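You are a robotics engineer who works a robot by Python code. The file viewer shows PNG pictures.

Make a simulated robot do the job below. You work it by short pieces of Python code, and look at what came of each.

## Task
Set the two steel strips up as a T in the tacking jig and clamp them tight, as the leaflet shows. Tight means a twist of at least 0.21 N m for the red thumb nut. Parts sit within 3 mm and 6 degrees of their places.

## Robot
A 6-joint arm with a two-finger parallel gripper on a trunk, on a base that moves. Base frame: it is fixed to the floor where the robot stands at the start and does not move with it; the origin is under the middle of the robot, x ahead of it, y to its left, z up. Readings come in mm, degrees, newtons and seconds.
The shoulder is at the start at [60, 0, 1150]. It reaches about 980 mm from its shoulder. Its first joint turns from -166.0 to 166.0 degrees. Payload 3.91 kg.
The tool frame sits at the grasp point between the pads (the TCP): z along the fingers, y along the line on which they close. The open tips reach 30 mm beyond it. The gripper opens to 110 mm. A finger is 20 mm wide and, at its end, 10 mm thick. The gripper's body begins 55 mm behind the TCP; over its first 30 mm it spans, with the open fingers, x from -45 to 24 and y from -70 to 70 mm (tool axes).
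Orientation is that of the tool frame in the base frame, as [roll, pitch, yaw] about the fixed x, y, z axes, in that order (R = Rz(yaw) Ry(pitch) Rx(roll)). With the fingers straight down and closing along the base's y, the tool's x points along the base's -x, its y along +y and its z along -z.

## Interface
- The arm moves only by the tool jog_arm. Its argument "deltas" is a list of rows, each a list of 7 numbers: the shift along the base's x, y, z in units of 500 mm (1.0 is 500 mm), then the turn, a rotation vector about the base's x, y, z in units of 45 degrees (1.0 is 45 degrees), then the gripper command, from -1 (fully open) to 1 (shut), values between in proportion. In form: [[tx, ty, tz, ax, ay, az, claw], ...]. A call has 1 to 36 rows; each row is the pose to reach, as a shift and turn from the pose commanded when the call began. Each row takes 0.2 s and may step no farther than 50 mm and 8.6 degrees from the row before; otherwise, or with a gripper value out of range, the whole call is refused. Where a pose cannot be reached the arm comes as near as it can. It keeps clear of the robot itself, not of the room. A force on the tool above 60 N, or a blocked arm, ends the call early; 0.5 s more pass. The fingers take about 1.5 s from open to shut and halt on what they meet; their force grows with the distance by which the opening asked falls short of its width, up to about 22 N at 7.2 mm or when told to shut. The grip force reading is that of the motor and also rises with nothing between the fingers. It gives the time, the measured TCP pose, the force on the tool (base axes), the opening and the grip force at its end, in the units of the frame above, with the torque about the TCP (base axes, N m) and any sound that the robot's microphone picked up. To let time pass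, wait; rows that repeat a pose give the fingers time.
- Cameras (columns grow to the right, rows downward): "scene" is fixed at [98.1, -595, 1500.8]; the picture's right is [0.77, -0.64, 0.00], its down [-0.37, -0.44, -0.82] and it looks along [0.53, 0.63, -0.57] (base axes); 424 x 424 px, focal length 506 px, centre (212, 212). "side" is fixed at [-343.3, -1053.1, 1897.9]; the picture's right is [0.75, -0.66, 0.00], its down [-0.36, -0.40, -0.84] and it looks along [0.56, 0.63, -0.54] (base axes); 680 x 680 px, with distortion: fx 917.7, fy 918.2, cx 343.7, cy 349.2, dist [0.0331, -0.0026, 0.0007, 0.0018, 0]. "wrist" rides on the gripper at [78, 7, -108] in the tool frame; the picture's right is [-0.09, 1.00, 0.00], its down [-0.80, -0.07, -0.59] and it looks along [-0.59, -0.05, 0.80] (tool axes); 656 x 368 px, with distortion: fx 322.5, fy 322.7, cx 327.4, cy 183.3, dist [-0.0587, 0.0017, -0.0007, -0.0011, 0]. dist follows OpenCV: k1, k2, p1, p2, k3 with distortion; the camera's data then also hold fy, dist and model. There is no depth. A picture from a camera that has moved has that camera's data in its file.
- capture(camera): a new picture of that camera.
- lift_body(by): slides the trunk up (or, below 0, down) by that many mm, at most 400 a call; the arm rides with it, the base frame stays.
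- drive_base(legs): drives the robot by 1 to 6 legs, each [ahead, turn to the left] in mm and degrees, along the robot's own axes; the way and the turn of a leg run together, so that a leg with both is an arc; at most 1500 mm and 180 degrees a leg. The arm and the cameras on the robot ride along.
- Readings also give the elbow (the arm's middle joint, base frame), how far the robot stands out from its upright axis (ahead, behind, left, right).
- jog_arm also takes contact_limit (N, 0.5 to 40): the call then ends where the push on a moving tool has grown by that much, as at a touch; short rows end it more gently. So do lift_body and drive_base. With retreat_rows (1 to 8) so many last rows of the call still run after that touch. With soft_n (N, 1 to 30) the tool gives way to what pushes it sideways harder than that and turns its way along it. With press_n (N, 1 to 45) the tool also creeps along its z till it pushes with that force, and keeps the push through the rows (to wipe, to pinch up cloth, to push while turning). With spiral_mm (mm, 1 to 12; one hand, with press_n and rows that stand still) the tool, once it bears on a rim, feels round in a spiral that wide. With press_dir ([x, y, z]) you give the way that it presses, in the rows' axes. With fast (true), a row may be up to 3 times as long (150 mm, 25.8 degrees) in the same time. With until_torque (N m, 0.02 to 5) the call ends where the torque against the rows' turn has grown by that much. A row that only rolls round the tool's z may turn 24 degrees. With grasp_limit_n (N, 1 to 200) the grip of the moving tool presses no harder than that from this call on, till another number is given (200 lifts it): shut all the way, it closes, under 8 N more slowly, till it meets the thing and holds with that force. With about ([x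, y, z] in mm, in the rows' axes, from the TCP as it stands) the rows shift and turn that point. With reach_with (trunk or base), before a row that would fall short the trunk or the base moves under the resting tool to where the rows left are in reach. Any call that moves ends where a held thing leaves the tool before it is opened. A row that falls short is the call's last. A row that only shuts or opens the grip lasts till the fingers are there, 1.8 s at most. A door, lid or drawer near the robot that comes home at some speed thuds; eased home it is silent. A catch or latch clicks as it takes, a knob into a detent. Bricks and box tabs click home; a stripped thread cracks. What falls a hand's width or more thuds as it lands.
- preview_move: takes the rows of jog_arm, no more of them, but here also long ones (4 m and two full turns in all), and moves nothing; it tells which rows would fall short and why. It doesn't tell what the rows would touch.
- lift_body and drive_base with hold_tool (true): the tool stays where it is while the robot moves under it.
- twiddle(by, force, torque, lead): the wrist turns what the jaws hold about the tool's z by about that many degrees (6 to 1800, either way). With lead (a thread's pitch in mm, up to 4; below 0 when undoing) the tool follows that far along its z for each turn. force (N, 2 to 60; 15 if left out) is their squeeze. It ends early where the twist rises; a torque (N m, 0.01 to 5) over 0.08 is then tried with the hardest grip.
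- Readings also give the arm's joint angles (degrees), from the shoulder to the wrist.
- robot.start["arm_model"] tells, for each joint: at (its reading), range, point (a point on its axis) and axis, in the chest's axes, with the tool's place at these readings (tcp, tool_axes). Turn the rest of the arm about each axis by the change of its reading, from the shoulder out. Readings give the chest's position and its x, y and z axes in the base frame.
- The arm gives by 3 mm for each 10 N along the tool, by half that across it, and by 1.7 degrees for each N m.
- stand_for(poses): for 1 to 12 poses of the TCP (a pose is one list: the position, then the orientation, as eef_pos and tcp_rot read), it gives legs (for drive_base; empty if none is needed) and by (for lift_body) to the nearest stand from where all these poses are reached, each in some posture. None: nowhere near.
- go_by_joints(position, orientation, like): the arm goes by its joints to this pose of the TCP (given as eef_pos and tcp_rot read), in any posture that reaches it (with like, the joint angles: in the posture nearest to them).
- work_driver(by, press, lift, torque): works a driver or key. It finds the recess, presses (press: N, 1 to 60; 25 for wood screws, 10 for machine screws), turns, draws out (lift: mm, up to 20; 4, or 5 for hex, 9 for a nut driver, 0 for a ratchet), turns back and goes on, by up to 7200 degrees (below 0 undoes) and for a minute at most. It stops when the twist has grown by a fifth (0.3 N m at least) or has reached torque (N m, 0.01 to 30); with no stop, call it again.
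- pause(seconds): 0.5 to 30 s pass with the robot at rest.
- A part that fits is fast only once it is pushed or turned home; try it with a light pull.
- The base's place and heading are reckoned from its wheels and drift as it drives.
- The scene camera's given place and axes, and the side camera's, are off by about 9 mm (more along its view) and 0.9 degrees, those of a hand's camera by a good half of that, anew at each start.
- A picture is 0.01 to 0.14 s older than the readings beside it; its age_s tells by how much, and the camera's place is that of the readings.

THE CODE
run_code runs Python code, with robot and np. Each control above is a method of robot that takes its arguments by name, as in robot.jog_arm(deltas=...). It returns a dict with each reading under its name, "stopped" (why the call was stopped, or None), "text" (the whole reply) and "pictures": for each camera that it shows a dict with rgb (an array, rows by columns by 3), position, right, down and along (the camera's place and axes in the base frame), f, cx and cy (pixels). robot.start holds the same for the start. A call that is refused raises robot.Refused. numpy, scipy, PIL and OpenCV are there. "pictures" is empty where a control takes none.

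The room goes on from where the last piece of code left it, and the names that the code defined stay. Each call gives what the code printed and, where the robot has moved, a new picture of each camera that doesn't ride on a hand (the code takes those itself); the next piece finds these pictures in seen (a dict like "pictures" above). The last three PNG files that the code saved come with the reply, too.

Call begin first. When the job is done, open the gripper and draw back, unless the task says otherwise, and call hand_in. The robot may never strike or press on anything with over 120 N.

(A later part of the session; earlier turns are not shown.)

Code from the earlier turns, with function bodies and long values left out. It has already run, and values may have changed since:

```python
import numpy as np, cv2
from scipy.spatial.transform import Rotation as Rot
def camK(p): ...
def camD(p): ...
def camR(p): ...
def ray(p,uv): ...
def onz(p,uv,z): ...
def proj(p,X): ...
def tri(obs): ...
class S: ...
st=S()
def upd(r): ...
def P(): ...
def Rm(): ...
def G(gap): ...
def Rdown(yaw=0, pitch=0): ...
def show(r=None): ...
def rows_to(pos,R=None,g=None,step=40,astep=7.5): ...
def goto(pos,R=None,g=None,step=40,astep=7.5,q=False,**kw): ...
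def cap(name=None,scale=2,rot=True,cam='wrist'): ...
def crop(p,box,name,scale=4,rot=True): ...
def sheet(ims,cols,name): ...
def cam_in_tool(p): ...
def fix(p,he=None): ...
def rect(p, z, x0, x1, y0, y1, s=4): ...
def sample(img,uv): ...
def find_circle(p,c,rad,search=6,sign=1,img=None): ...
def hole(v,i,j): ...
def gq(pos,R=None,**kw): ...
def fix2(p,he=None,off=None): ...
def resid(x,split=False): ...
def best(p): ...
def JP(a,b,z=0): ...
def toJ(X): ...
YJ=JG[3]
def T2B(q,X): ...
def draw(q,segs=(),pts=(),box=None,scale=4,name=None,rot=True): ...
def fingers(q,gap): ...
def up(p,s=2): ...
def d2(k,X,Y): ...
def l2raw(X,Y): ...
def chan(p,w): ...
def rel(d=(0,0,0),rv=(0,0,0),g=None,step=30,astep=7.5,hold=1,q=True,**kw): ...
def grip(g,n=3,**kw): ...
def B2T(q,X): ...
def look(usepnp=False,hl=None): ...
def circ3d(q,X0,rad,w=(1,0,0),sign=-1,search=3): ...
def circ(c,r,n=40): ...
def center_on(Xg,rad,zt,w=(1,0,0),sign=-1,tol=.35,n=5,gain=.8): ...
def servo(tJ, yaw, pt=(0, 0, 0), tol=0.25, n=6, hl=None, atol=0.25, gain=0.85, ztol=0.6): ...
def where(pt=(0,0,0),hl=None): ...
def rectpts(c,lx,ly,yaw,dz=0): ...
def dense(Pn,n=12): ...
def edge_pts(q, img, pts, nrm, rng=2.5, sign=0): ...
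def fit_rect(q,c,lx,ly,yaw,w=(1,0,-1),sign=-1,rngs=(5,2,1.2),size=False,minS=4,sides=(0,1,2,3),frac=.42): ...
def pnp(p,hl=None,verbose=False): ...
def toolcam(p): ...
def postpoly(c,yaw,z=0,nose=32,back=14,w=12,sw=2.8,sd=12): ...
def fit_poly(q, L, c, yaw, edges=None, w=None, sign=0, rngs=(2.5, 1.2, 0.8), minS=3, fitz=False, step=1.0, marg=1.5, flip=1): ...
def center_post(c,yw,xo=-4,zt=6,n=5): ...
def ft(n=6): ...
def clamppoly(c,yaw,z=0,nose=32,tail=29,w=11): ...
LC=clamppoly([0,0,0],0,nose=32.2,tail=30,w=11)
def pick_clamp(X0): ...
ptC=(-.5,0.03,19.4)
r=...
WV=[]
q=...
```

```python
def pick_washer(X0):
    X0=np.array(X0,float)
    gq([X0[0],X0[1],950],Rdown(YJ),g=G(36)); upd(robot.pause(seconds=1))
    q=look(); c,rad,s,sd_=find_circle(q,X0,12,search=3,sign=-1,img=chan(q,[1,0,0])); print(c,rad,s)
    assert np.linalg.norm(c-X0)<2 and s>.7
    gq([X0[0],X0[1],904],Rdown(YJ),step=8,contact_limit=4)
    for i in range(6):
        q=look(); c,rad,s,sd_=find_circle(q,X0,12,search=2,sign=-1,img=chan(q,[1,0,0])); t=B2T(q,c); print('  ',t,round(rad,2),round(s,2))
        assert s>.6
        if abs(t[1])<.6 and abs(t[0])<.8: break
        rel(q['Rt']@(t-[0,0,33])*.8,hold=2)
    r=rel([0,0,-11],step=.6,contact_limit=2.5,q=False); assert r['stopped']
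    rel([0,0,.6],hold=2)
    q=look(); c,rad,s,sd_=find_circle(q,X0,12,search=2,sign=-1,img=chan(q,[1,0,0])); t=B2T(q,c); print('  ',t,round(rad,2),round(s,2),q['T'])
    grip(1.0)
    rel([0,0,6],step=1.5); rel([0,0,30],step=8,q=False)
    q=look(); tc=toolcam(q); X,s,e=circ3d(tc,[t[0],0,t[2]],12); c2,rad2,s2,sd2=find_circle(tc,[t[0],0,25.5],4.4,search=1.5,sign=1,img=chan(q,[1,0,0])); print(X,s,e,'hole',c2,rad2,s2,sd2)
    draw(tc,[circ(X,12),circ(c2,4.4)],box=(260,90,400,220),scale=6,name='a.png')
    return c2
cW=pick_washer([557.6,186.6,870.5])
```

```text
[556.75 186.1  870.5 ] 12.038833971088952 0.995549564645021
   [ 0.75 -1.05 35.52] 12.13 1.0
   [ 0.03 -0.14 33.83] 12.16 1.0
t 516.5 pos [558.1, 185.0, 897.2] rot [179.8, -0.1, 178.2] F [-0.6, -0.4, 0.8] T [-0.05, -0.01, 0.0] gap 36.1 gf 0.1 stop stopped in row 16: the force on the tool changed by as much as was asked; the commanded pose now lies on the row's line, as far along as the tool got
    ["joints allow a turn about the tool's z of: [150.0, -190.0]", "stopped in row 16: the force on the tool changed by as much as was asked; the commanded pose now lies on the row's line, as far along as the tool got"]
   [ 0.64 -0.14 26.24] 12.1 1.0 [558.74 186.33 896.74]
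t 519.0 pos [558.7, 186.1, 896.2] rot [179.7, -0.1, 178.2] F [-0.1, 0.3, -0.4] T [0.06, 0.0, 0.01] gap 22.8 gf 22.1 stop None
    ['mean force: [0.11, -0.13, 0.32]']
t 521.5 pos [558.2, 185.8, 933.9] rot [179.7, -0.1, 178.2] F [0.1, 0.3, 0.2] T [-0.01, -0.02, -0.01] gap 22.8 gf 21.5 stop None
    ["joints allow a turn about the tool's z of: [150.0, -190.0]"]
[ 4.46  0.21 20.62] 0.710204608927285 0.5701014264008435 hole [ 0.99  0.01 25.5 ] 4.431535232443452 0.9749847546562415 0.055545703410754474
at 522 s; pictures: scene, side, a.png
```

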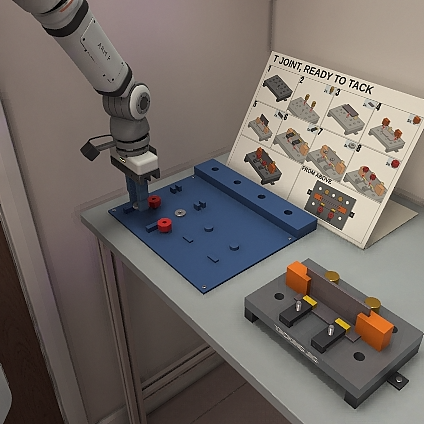

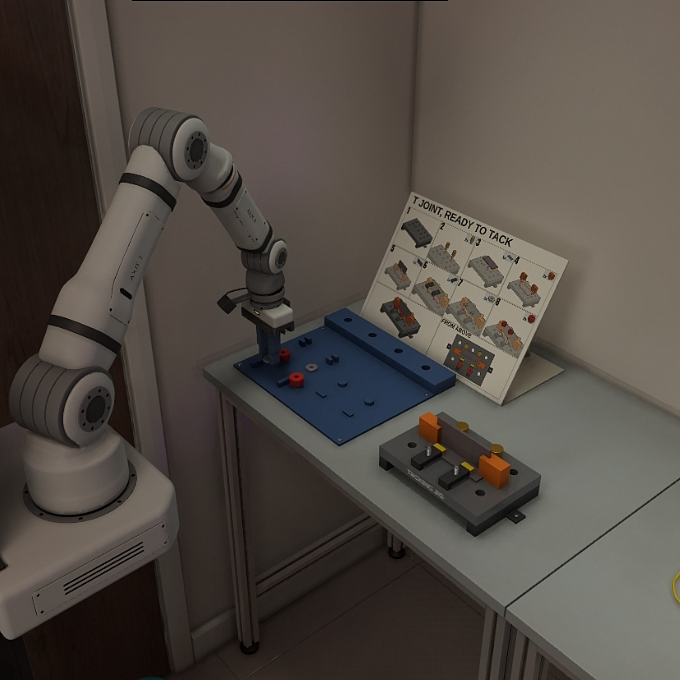

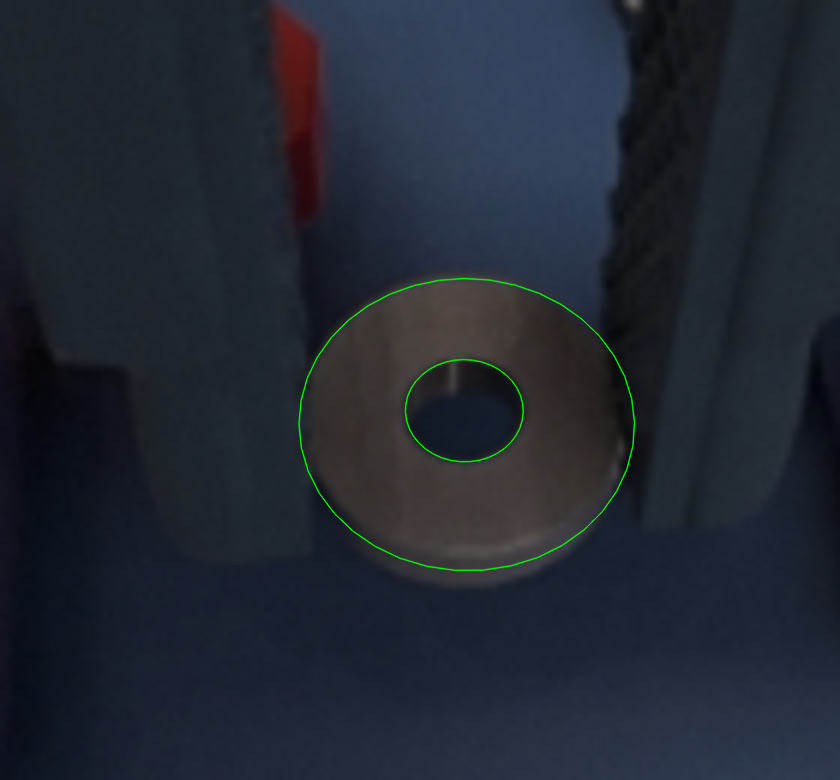

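```python
def place_washer(b,pt):
    rel([0,0,80],step=25)
    gq(JP(-50,b,110),Rdown(YJ),step=35)
    gq(JP(-48,b,68),Rdown(YJ),step=8,contact_limit=4)
    q=servo((-48,b,36),0,pt=pt,tol=.35,atol=.35,gain=.75); print(q.get('used'))
    tc=toolcam(q); print(find_circle(tc,pt,4.4,search=1.5,sign=1,img=chan(q,[1,0,0])))
    im1=draw(q,[circ(JP(-48,b,28),3)],box=(230,60,430,240),scale=4)
    r=rel([0,0,-9],step=.6,contact_limit=2.5,q=False); q=where(pt)
    if not r['stopped']:
        r=rel([0,0,-11],step=.7,contact_limit=3,q=False); q=where(pt)
    sheet([im1,draw(q,[circ(JP(-48,b,28),3)],box=(230,60,430,240),scale=4)],2,'a.png')
place_washer(-32,(.85,0,25.8))
```

```text
at [-47.76 -30.38  42.03] rot err [ 0.22  0.14 -0.1 ] n 3
  at [-47.56 -32.1   36.97] rot err [ 0.22  0.12 -0.12] n 3
  at [-48.12 -31.55  36.46] rot err [ 0.22  0.08 -0.12] n 3
  at [-47.8  -31.64  35.88] rot err [ 0.22  0.09 -0.12] n 3
  at [-48.33 -32.41  35.66] rot err [ 0.26  0.15 -0.09] n 2
  at [-48.34 -32.41  35.69] rot err [ 0.26  0.15 -0.1 ] n 2
[[-40. -80.   0.]
 [-40.  80.   0.]]
(array([ 0.83,  0.03, 25.8 ]), np.float64(4.344761114524798), np.float64(0.9391060489296598), np.float64(0.26278211594949974))
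t 536.9 pos [565.4, -304.7, 957.2] rot [-179.8, 0.1, 178.1] F [-0.1, -0.6, -0.4] T [-0.01, 0.02, 0.0] gap 22.8 gf 22.1 stop None
    ["joints allow a turn about the tool's z of: [200.0, -140.0]"]
  J [-47.52 -32.1   26.83] n 3 rot [ 0.27 -0.09 -0.08]
t 540.4 pos [565.8, -305.0, 951.5] rot [-179.8, 0.1, 178.1] F [1.6, -0.9, 1.5] T [0.0, -0.01, 0.03] gap 22.8 gf 22.2 stop stopped in row 15: the force on the tool changed by as much as was asked; the commanded pose now lies on the row's line, as far along as the tool got
    ["joints allow a turn about the tool's z of: [200.0, -140.0]", "stopped in row 15: the force on the tool changed by as much as was asked; the commanded pose now lies on the row's line, as far along as the tool got"]
  J [-47.16 -31.53  19.4 ] n 3 rot [ 0.24 -0.14 -0.08]
at 540 s; pictures: scene, side, a.png
```

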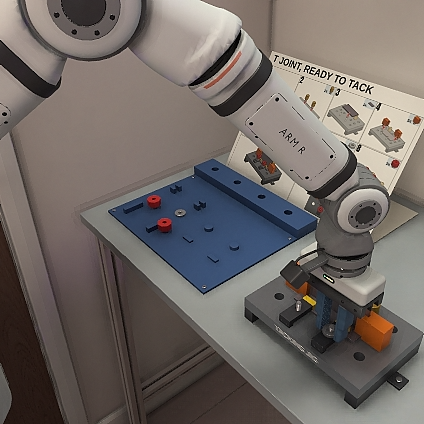

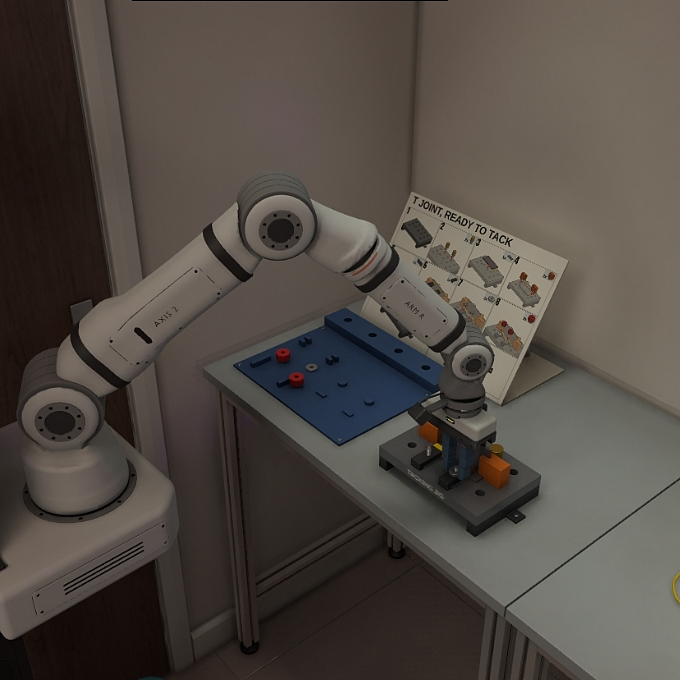

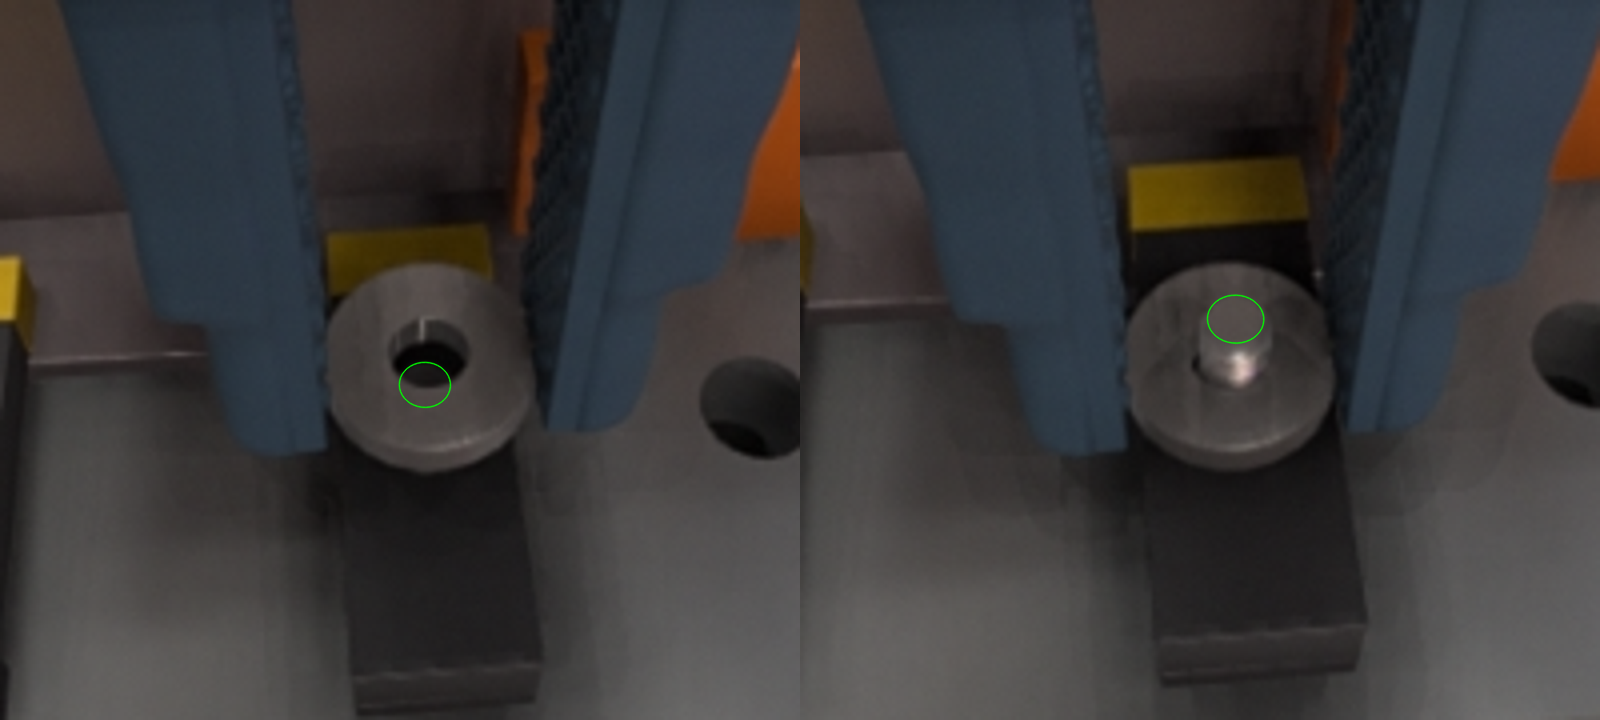

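```python
grip(G(38)); rel([0,0,20],step=4,contact_limit=4); rel([0,0,50],step=20)
gq([570,-100,1015],Rdown(YJ))
gq([630,140,1000],Rdown(YJ))
cW=pick_washer([634,147.6,870.5])
```

```text
t 542.1 pos [566.0, -305.0, 951.3] rot [-179.8, 0.1, 178.1] F [-0.1, -0.5, -1.0] T [0.02, -0.01, 0.0] gap 37.5 gf 0.0 stop None
    ['mean force: [0.21, -0.01, 0.03]']
[633.68 148.34 870.5 ] 12.023889445369495 0.9989187309976509
   [ 0.79 -0.31 33.25] 12.09 1.0
t 558.2 pos [635.1, 146.6, 896.2] rot [180.0, -0.2, 178.3] F [-0.1, 1.0, 0.3] T [-0.02, 0.04, -0.03] gap 35.7 gf 0.0 stop stopped in row 17: the force on the tool changed by as much as was asked; the commanded pose now lies on the row's line, as far along as the tool got
    ["joints allow a turn about the tool's z of: [150.0, -180.0]", "stopped in row 17: the force on the tool changed by as much as was asked; the commanded pose now lies on the row's line, as far along as the tool got"]
   [ 0.55 -0.3  26.67] 12.14 1.0 [635.2  148.14 897.17]
t 560.7 pos [635.3, 147.5, 897.3] rot [180.0, -0.3, 178.3] F [-0.9, -0.3, 0.1] T [-0.01, -0.04, 0.01] gap 22.6 gf 22.3 stop None
    ['mean force: [-0.09, 0.11, 0.14]']
t 563.1 pos [635.6, 147.2, 932.5] rot [180.0, -0.3, 178.3] F [0.2, -0.3, 0.2] T [-0.02, -0.01, 0.0] gap 22.6 gf 21.9 stop None
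    ["joints allow a turn about the tool's z of: [150.0, -180.0]"]
[ 1.74 -0.04 24.77] 0.8833713350135813 0.35055780525200075 hole [ 1.27  0.03 25.5 ] 4.399302144850904 0.9745592094501333 0.1229335752219925
at 563 s; pictures: scene, side, a.png
```

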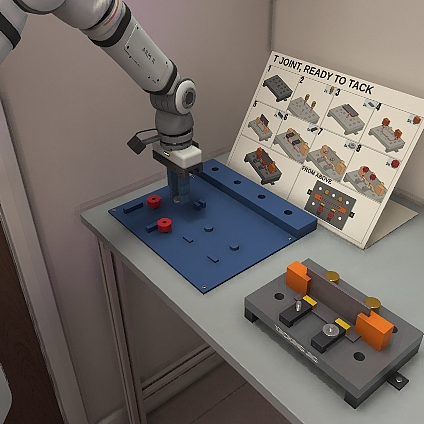

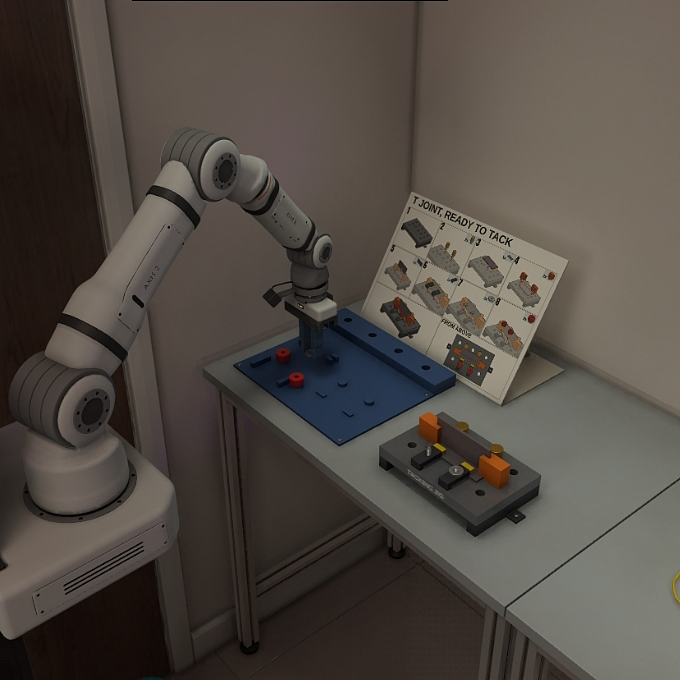

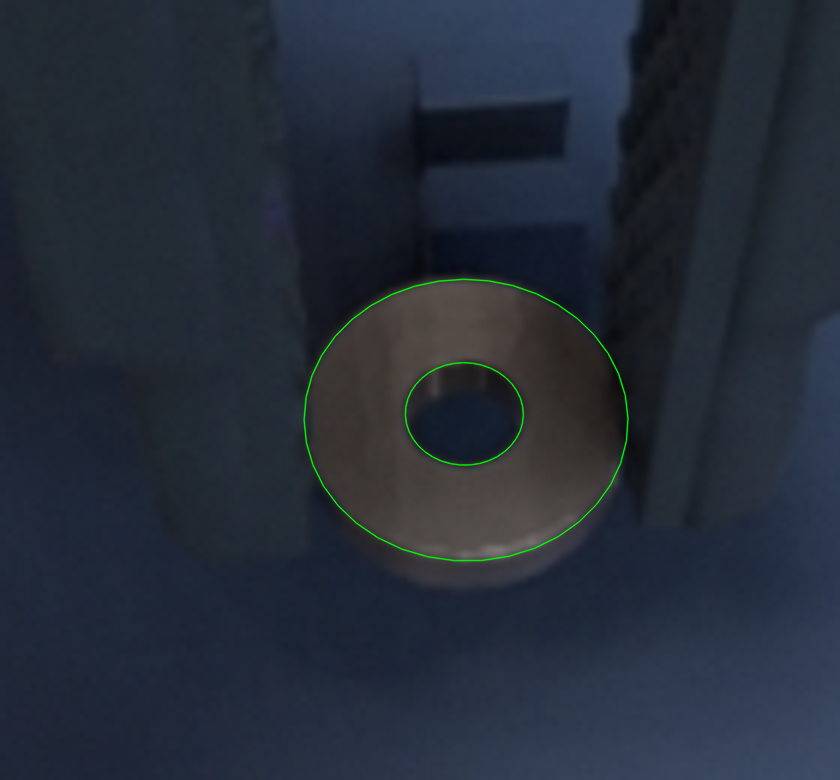

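```python
place_washer(32,(1.05,0.03,25.9))
```

```text
at [-48.88  32.93  43.23] rot err [-0.13  0.05 -0.12] n 2
  at [-47.63  32.1   35.51] rot err [-0.1   0.17 -0.1 ] n 2
  at [-48.67  31.86  35.66] rot err [-0.15  0.01 -0.13] n 2
  at [-47.55  31.23  36.52] rot err [-0.12  0.06 -0.11] n 3
  at [-48.75  32.13  35.89] rot err [-0.15  0.06 -0.12] n 2
  at [-47.56  31.34  35.62] rot err [-0.19  0.02 -0.14] n 2
[[-40. -80.   0.]
 [-40.  80.   0.]]
(array([ 1.  , -0.01, 25.9 ]), np.float64(4.355990905767954), np.float64(0.9551184306873305), np.float64(0.24925600889970484))
t 578.0 pos [568.7, -241.2, 959.2] rot [179.9, 0.0, 178.2] F [0.1, 0.3, 0.5] T [-0.02, 0.02, -0.02] gap 22.6 gf 21.7 stop None
    ["joints allow a turn about the tool's z of: [190.0, -140.0]"]
  J [-47.85  32.62  28.08] n 3 rot [-0.16 -0.02 -0.12]
t 581.0 pos [567.5, -241.7, 950.9] rot [179.9, 0.0, 178.2] F [0.3, 0.2, 1.2] T [-0.03, -0.01, 0.02] gap 22.6 gf 21.8 stop stopped in row 13: the force on the tool changed by as much as was asked; the commanded pose now lies on the row's line, as far along as the tool got
    ["joints allow a turn about the tool's z of: [190.0, -140.0]", "stopped in row 13: the force on the tool changed by as much as was asked; the commanded pose now lies on the row's line, as far along as the tool got"]
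  J [-48.11  32.26  19.58] n 2 rot [-0.12 -0.06 -0.11]
at 581 s; pictures: scene, side, a.png
```

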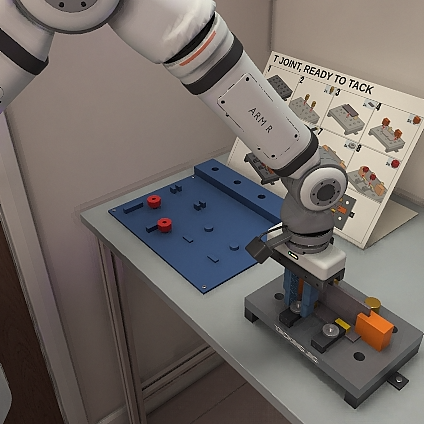

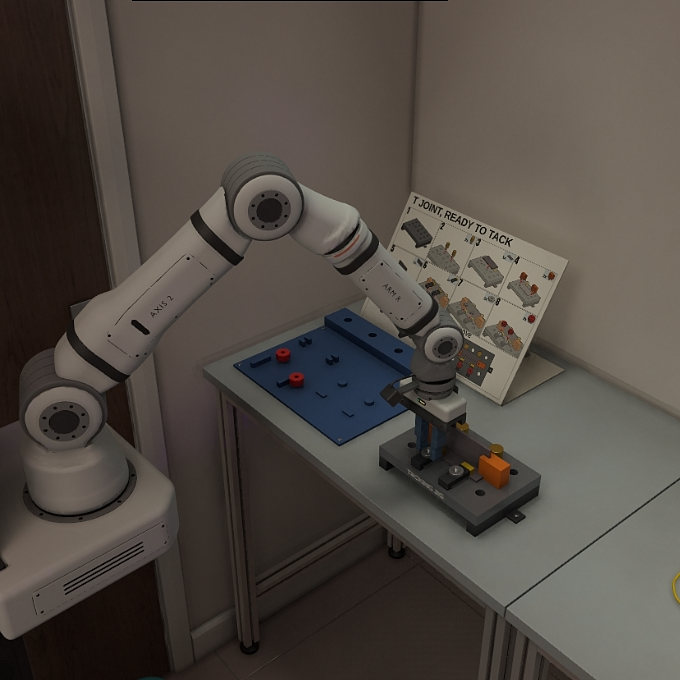

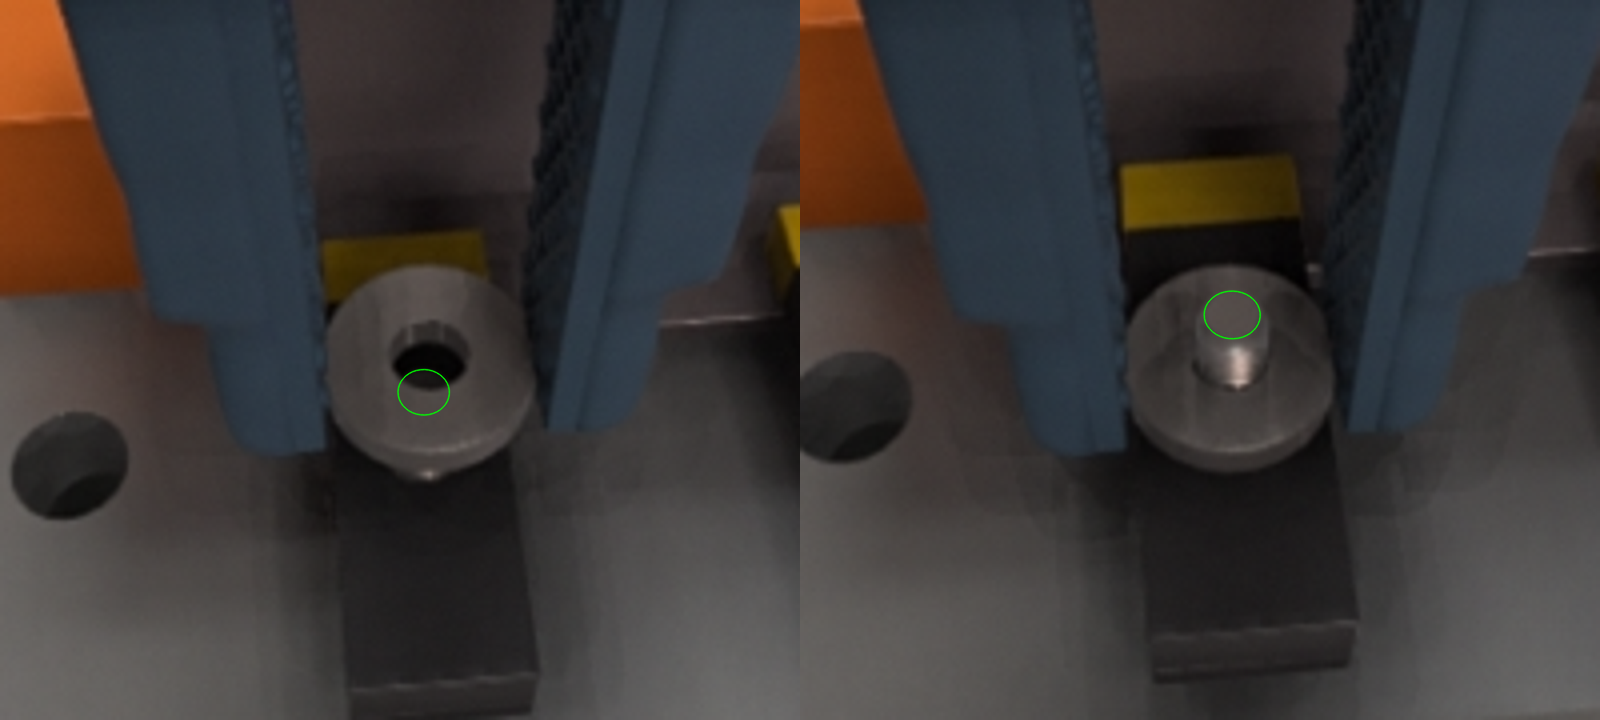

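```python
grip(G(38)); rel([0,0,20],step=4,contact_limit=4); rel([0,0,50],step=20)
gq(JP(-35,0,115),Rdown(YJ,-5),g=-1); upd(robot.pause(seconds=1)); q=where()
def check_clamps(q):
    m=[]
    for b in (32,-32):
        c,yw,e=fit_poly(q,LC,JP(-48,b,15),YJ,rngs=(2.5,1,.8)); print('clamp',toJ(c),round(yw-YJ,2),e); m.append(clamppoly(c,yw,nose=32.2,tail=30))
    return m
draw(q,check_clamps(q),box=(130,0,530,260),scale=3,name='a.png')
def octa(c,yaw,R=15,z=0):
    th=np.radians(yaw+22.5+45*np.arange(9)); return np.array(c)+np.c_[R*np.cos(th),R*np.sin(th),np.full(9,z)]
LN=octa([0,0,0],0); ims=[]
for X0,y0 in (([573.7,121.6,887.9],22),([609,208.4,887.9],0)):
    for q in WV[:3]:
        c,yw,e=fit_poly(q,LN,X0,y0,w=(1,0,0),sign=-1,rngs=(2,1,.8)); print(c,round(yw,1),e)
        u=proj(q,c)[0].astype(int); ims.append(draw(q,[octa(c,yw),octa(c,yw,z=-14)],box=(u[0]-45,u[1]-45,u[0]+45,u[1]+45),scale=5))
sheet(ims,3,'b.png')
```

```text
t 582.8 pos [567.6, -241.7, 950.7] rot [179.9, 0.0, 178.2] F [-0.5, -0.2, -0.4] T [0.0, 0.01, 0.0] gap 38.0 gf 0.1 stop None
    ['mean force: [0.3, -0.08, -0.33]']
  J [-35.92   1.08 114.88] n 4 rot [-0.11  4.9  -0.1 ]
clamp [-48.48  32.27  15.  ] -0.22 {0: 0.02, 1: 0.3, 2: 0.77, 3: 0.15}
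clamp [-48.91 -32.39  15.  ] -0.21 {0: 0.1, 1: -0.12, 2: 0.62, 3: -0.09}
[573.33 121.44 887.9 ] 8.5 {0: 0.01, 1: 0.07, 2: 0.1, 3: -0.01, 4: 0.05, 5: 0.06, 6: 0.15, 7: 0.02}
[573.98 122.2  887.9 ] 7.8 {0: -0.14, 1: -0.14, 2: -0.22, 3: -0.14, 4: -0.14, 5: -0.16, 6: -0.22, 7: -0.15}
[573.49 121.52 887.9 ] 9.1 {0: -0.12, 1: -0.28, 2: -0.11, 3: -0.21, 4: -0.17, 5: -0.15, 6: -0.11, 7: -0.15}
[608.4  207.94 887.9 ] -8.6 {0: 0.22, 1: 0.01, 2: 0.13, 3: 0.17, 4: 0.13, 5: 0.15, 6: 0.06, 7: 0.31}
[609.11 208.72 887.9 ] -8.8 {0: 0.1, 1: 0.07, 2: 0.04, 3: 0.08, 4: 0.25, 5: 0.05, 6: 0.12, 7: 0.07}
[608.75 208.18 887.9 ] -8.6 {0: 0.13, 1: 0.09, 2: 0.15, 3: 0.11, 4: 0.07, 5: 0.13, 6: 0.09, 7: 0.15}
at 588 s; pictures: scene, side, a.png, b.png
```

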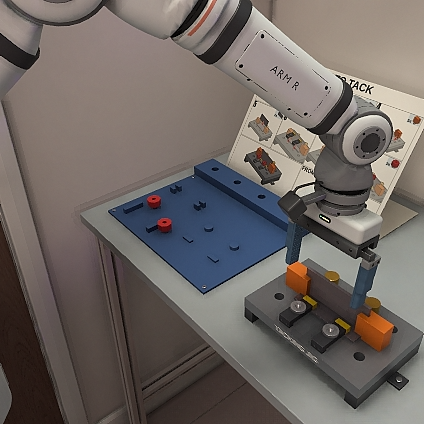

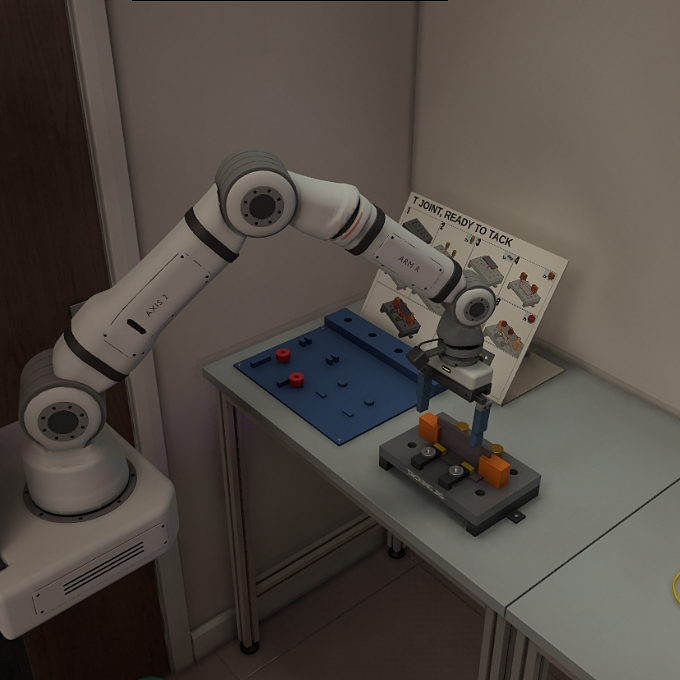

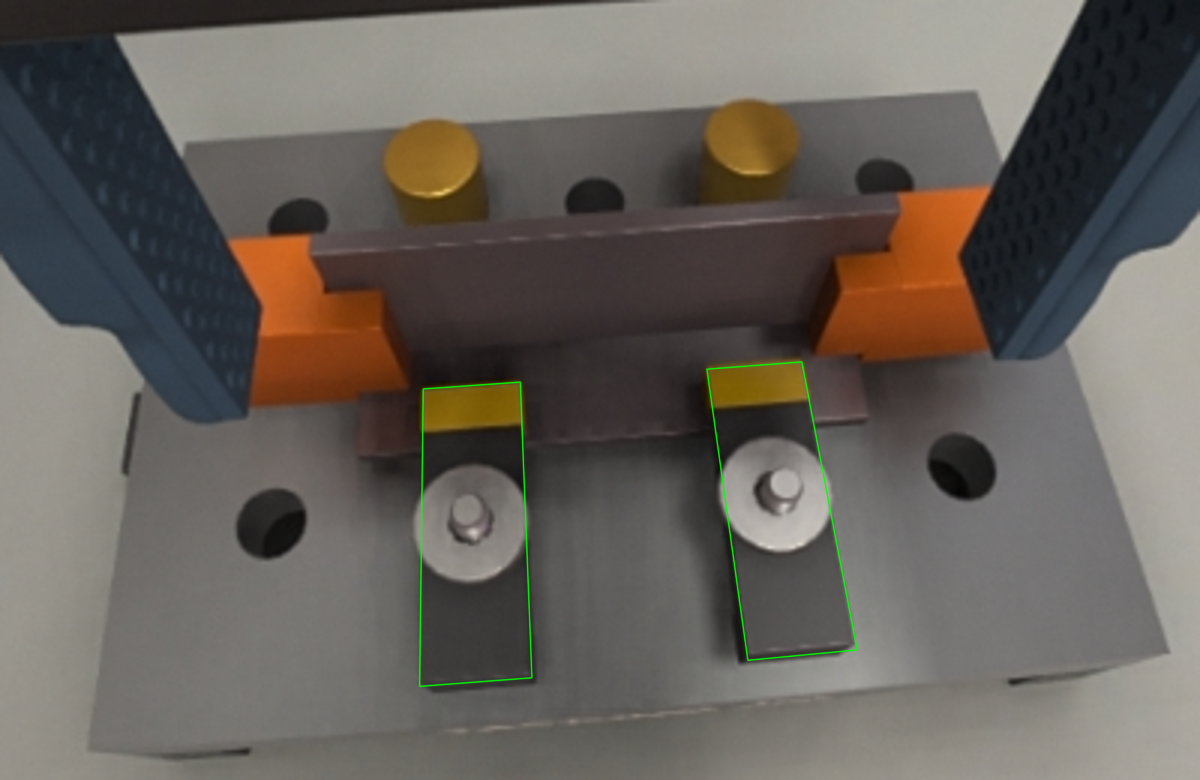

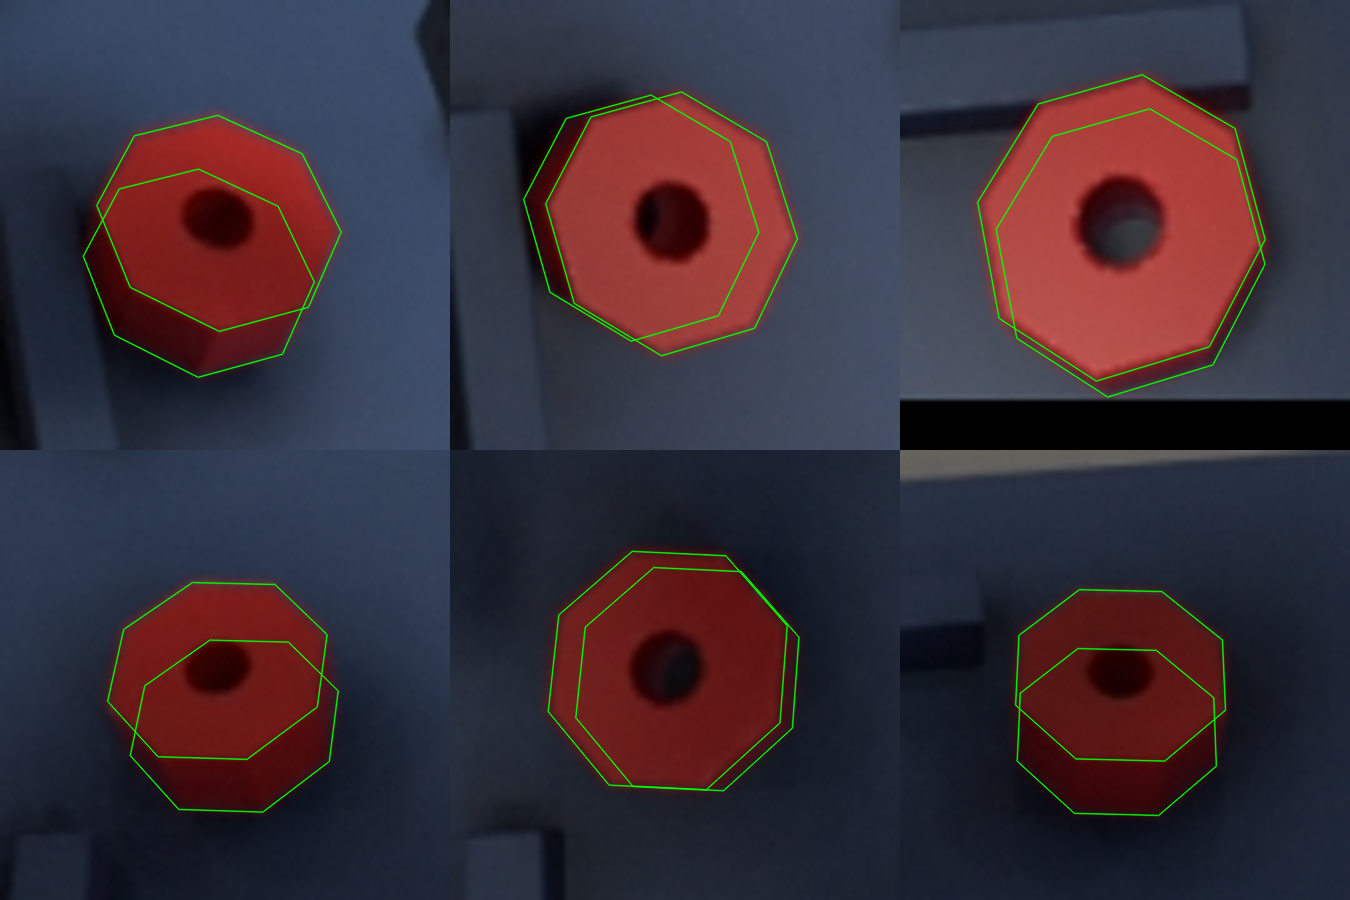

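```python
def nutfit(q,X0,yw):
    c,rad,s,sd_=find_circle(q,X0,4.3,search=2.5,sign=1,img=chan(q,[1,0,0]))
    c2,yw,e=fit_poly(q,LN,c,yw,w=(1,0,0),sign=-1,rngs=(1.5,1,.8))
    return c,c2,yw,s,rad
def pick_nut(X0,yw):
    X0=np.array(X0,float)
    gq([X0[0],X0[1],960],Rdown(yw),g=G(42)); upd(robot.pause(seconds=1))
    q=look(); c,c2,y2,s,rad=nutfit(q,X0,yw); print(c,c2,y2,s)
    assert np.linalg.norm(c-X0)<2 and s>.6 and abs(y2-yw)<4
    gq([X0[0],X0[1],925],Rdown(yw),step=8,contact_limit=4)
    gq([X0[0],X0[1],903.5],Rdown(yw),step=5,contact_limit=3)
    for i in range(8):
        q=look(); c,c2,y2,s,rad=nutfit(q,X0,yw); t=B2T(q,c)
        rv=(Rdown(y2)*Rot.from_matrix(q['Rt']).inv()).as_rotvec(degrees=True); print('  ',t,B2T(q,c2),round(y2,1),round(s,2),rv)
        assert s>.6
        if abs(t[1])<.5 and abs(t[0])<.4 and abs(t[2]-15.5)<1 and np.linalg.norm(rv[:2])<.3 and abs(rv[2])<1.5: break
        rel(q['Rt']@(t-[0,0,15.5])*.7,rv*[.8,.8,0] if np.linalg.norm(rv[:2])>.3 else (0,0,0),hold=2)
    grip(1.0)
    q=look(); zt=(B2T(q,X0)[2]+t[2])/2
    rel([0,0,8],step=2); rel([0,0,30],step=8,q=False)
    q=look(); tc=toolcam(q); c,c2,y2,s,rad=nutfit(tc,[t[0],0,zt],0); print('in hand',c,c2,y2,s,rad)
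    draw(tc,[octa(c2,y2),circ(c,4.3)],box=(260,90,400,230),scale=6,name='a.png')
    return c
gq([580,0,1020],Rdown(YJ),g=G(42))
gq([600,190,1000],Rdown(-8.6))
cN=pick_nut([608.8,208.3,887.9],-8.6)
```

```text
[609.13 208.27 887.9 ] [609.22 208.26 887.9 ] -8.122287122975802 0.9938020539137593
   [ 1.09  2.25 16.08] [ 1.12  2.23 16.08] -6.0 0.97 [-0.4   0.17  2.57]
   [ 1.18  0.71 15.49] [ 1.16  0.71 15.49] -7.4 0.98 [0.35 0.23 1.17]
   [-0.27 -0.44 15.02] [-0.31 -0.46 15.02] -7.7 0.98 [-0.02 -0.23  0.89]
t 601.9 pos [608.7, 207.6, 903.8] rot [-179.9, -0.3, 171.3] F [0.7, 0.3, 0.4] T [-0.03, -0.01, 0.0] gap 27.0 gf 22.7 stop None
    ['mean force: [-0.08, 0.22, -0.26]']
t 604.5 pos [608.4, 209.3, 941.0] rot [-179.9, -0.3, 171.3] F [0.6, 0.3, -0.6] T [-0.01, 0.02, -0.01] gap 27.0 gf 21.7 stop None
    ["joints allow a turn about the tool's z of: [140.0, -200.0]"]
in hand [-0.39 -0.03 15.27] [ 0.66 -0.1  15.27] 0.09507030806217333 0.9620277634120867 4.285501570774317
at 604 s; pictures: scene, side, a.png
```

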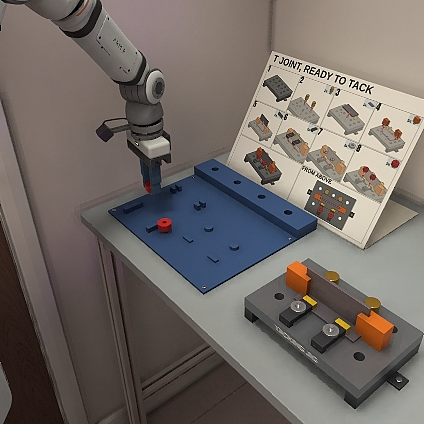

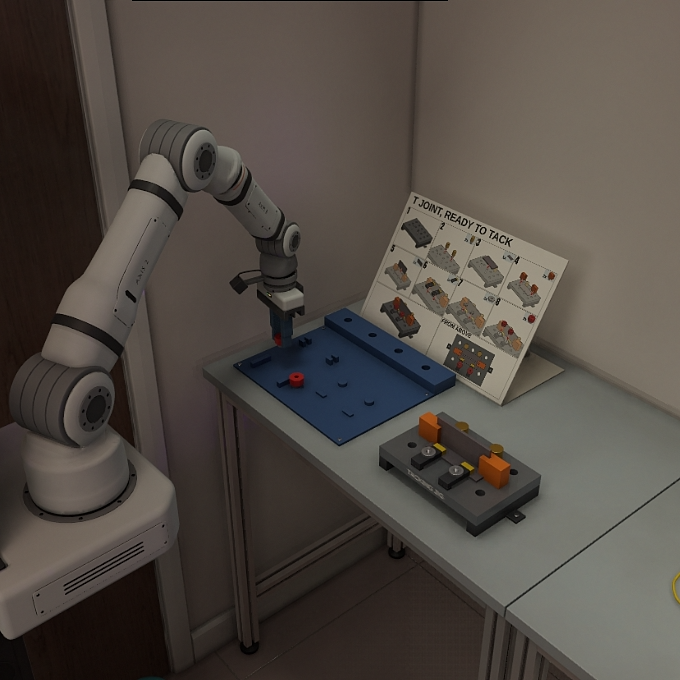

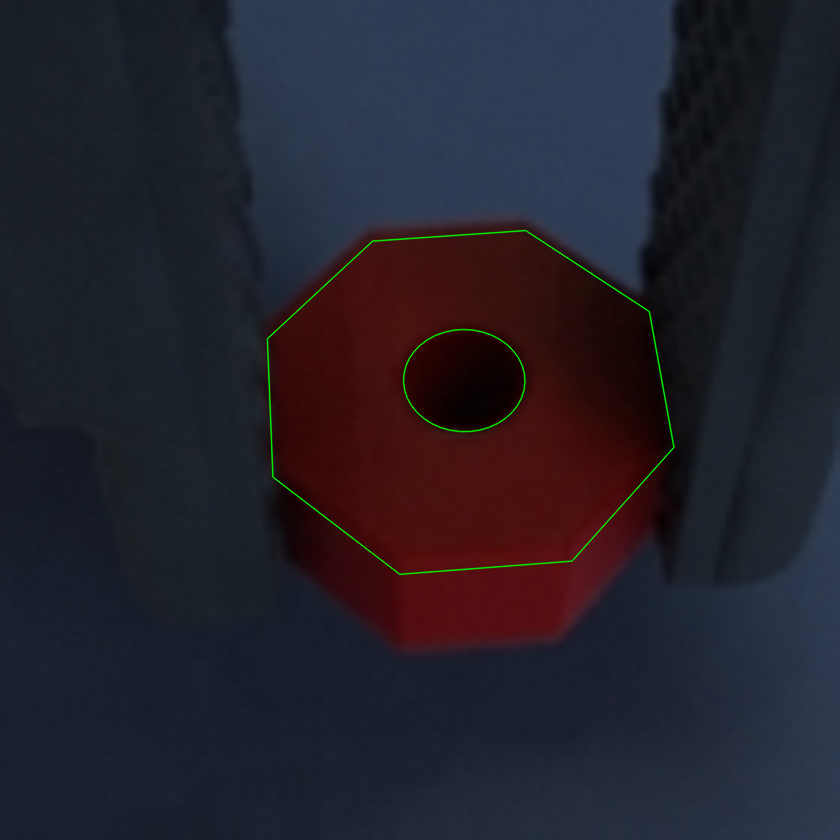

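```python
ptN=(-.4,0,15.3)
def set_nut(b,pt):
    rel([0,0,85],step=25)
    gq(JP(-50,b,120),Rdown(YJ),step=35)
    gq(JP(-48,b,76),Rdown(YJ),step=8,contact_limit=4)
    q=servo((-48,b,53),0,pt=pt,tol=.3,atol=.25,gain=.6,n=8); print(q.get('used'))
    r=rel([0,0,-9],step=.5,contact_limit=3,q=False); q=where(pt)
    print(nutfit(toolcam(q),pt,0))
    draw(q,[circ(JP(-48,b,28),3)],box=(130,20,530,260),scale=3,name='a.png')
set_nut(-32,ptN)
```

```text
at [-47.56 -30.46  61.89] rot err [0.12 0.29 0.1 ] n 3
  at [-48.54 -33.13  52.82] rot err [-0.18 -0.07  0.13] n 3
  at [-47.61 -32.31  53.33] rot err [-0.18 -0.12  0.14] n 3
  at [-48.61 -32.66  52.69] rot err [-0.2  -0.07  0.11] n 3
  at [-47.7  -32.05  52.92] rot err [-0.19 -0.08  0.13] n 3
[[-40.   -80.     0.  ]
 [-40.    80.     0.  ]
 [-48.    32.    28.05]]
t 619.3 pos [563.6, -305.1, 966.1] rot [179.9, -0.2, 178.0] F [-0.7, 0.0, 0.9] T [-0.02, 0.06, -0.02] gap 27.0 gf 22.5 stop stopped in row 17: the force on the tool changed by as much as was asked; the commanded pose now lies on the row's line, as far along as the tool got
    ["joints allow a turn about the tool's z of: [200.0, -140.0]", "stopped in row 17: the force on the tool changed by as much as was asked; the commanded pose now lies on the row's line, as far along as the tool got"]
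  J [-47.58 -32.13  46.11] n 3 rot [-0.17  0.17  0.11]
(array([-0.29,  0.05, 15.3 ]), array([ 0.41,  0.18, 15.3 ]), np.float64(3.595898894809687), np.float64(0.9797261023814533), np.float64(4.295592615787075))
at 619 s; pictures: scene, side, a.png
```

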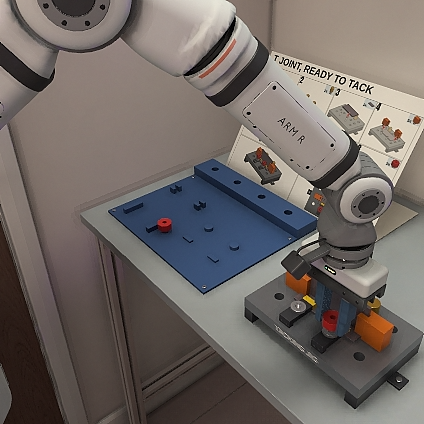

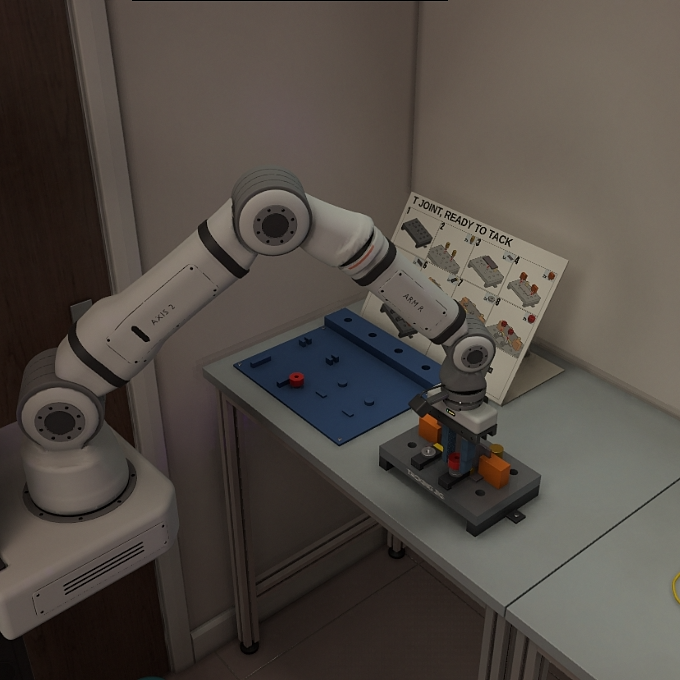

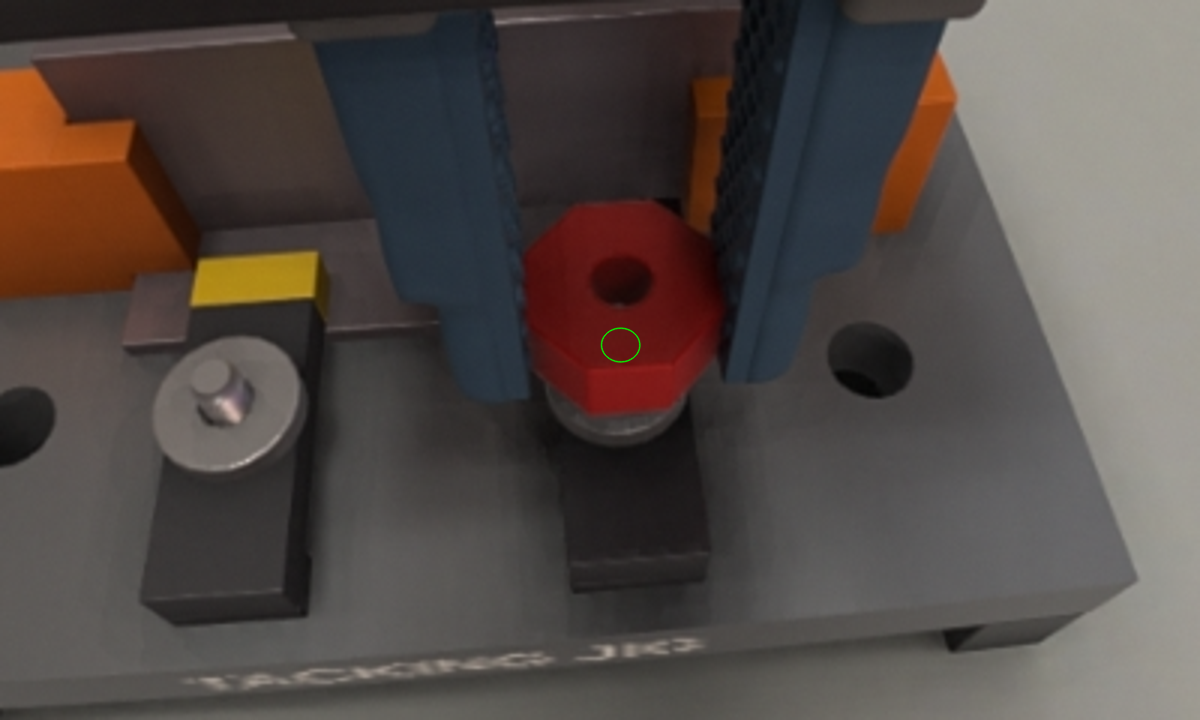

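```python
def turn(deg,per=10,dz=0,hold=1,**kw):
    # deg>0: clockwise from above
    n=int(np.ceil(abs(deg)/per)); rows=[[0,0,float(dz*k/n/500),0,0,float(-deg*k/n/45),float(st.g)] for k in list(range(1,n+1))+[n]*hold]
    r=upd(robot.jog_arm(deltas=rows,**kw)); show(); return r
r=turn(180,per=9,press_n=4,until_torque=.12)
q=where(ptN); print(q.get('used')); print(nutfit(toolcam(q),ptN,0))
draw(q,[circ(JP(-48,-32,28),3)],scale=2,name='a.png');
```

```text
t 623.9 pos [565.3, -305.7, 966.7] rot [179.8, -0.2, -1.9] F [2.3, -2.0, 2.1] T [0.04, 0.05, 0.07] gap 27.0 gf 22.2 stop None
    ["joints allow a turn about the tool's z of: [20.0, -320.0]"]
  J [-48.41 -31.91  45.6 ] n 3 rot [   0.26    0.21 -179.93]
[[-40.   -80.     0.  ]
 [-40.    80.     0.  ]
 [-48.    32.    28.05]]
(array([-0.42,  0.03, 15.3 ]), array([-0.17, -0.45, 15.3 ]), np.float64(-1.9973613675326676), np.float64(0.9979616937975928), np.float64(4.293964629127943))
at 624 s; pictures: scene, side, a.png
```

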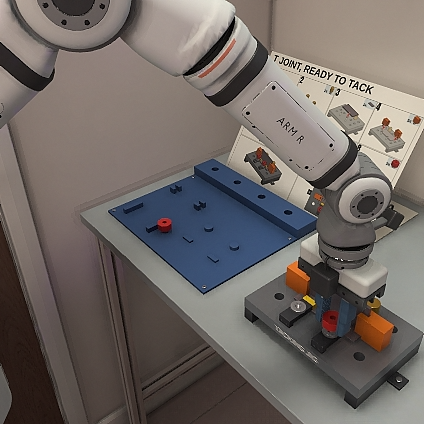

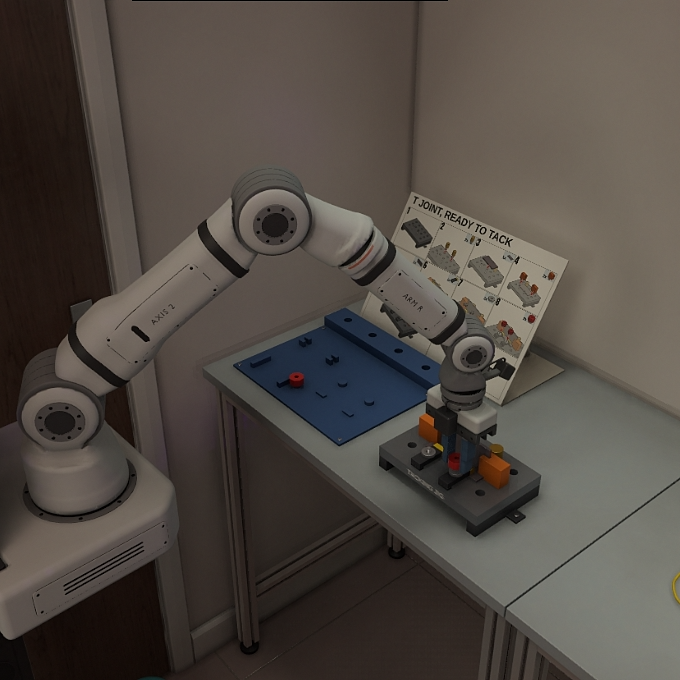

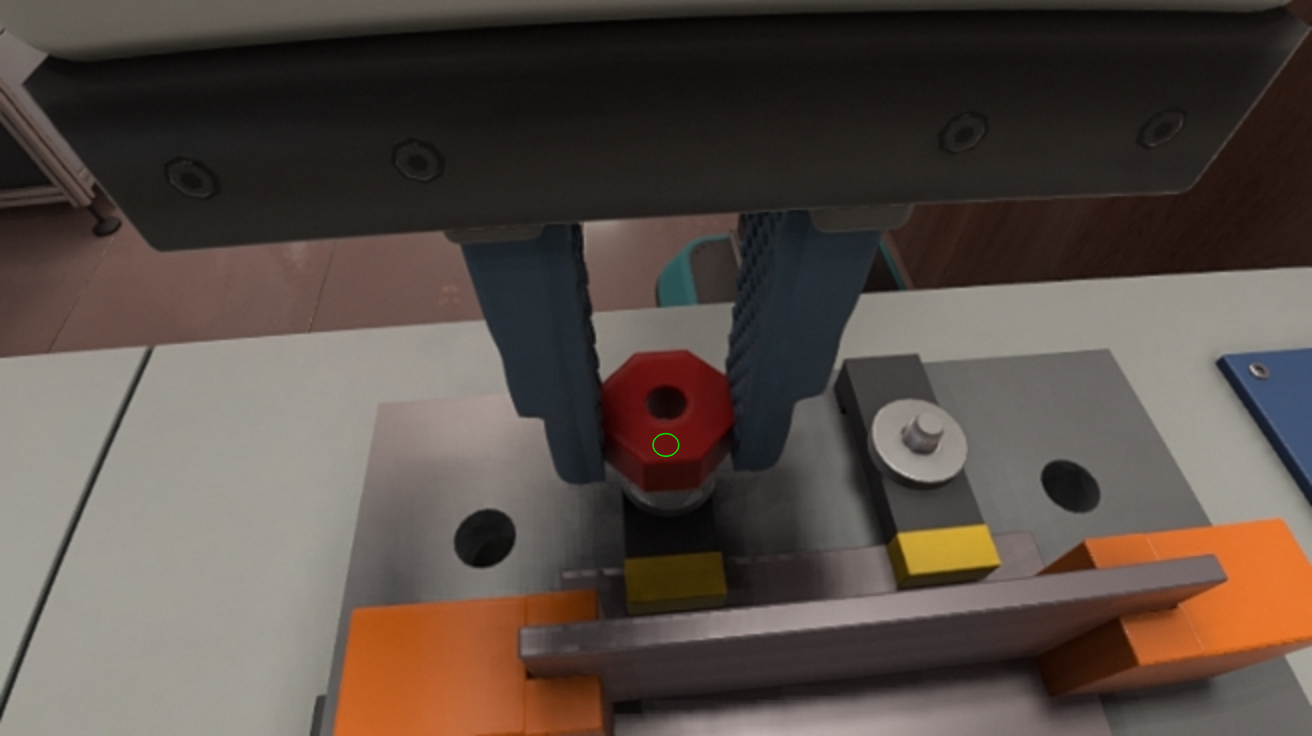

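```python
F0,T0=ft(2); print(F0,T0)
r=rel([0,0,3.5],step=.4,contact_limit=6,q=False); F1,T1=ft(2); print(F1,T1); q=where(ptN); print(nutfit(toolcam(q),ptN,0)[0])
```

```text
[ 1.77 -1.93  2.76] [-0.01 -0.01  0.01]
t 627.0 pos [565.3, -305.7, 966.7] rot [179.8, -0.2, -2.0] F [2.2, -2.6, -4.4] T [-0.01, -0.04, 0.01] gap 27.0 gf 22.2 stop None
    ["joints allow a turn about the tool's z of: [20.0, -320.0]"]
[ 2.46 -2.39 -3.25] [-0.03 -0.04  0.01]
  J [-48.4  -31.91  45.61] n 3 rot [   0.26    0.22 -179.82]
[-0.43  0.03 15.3 ]
at 628 s; pictures: scene, side
```

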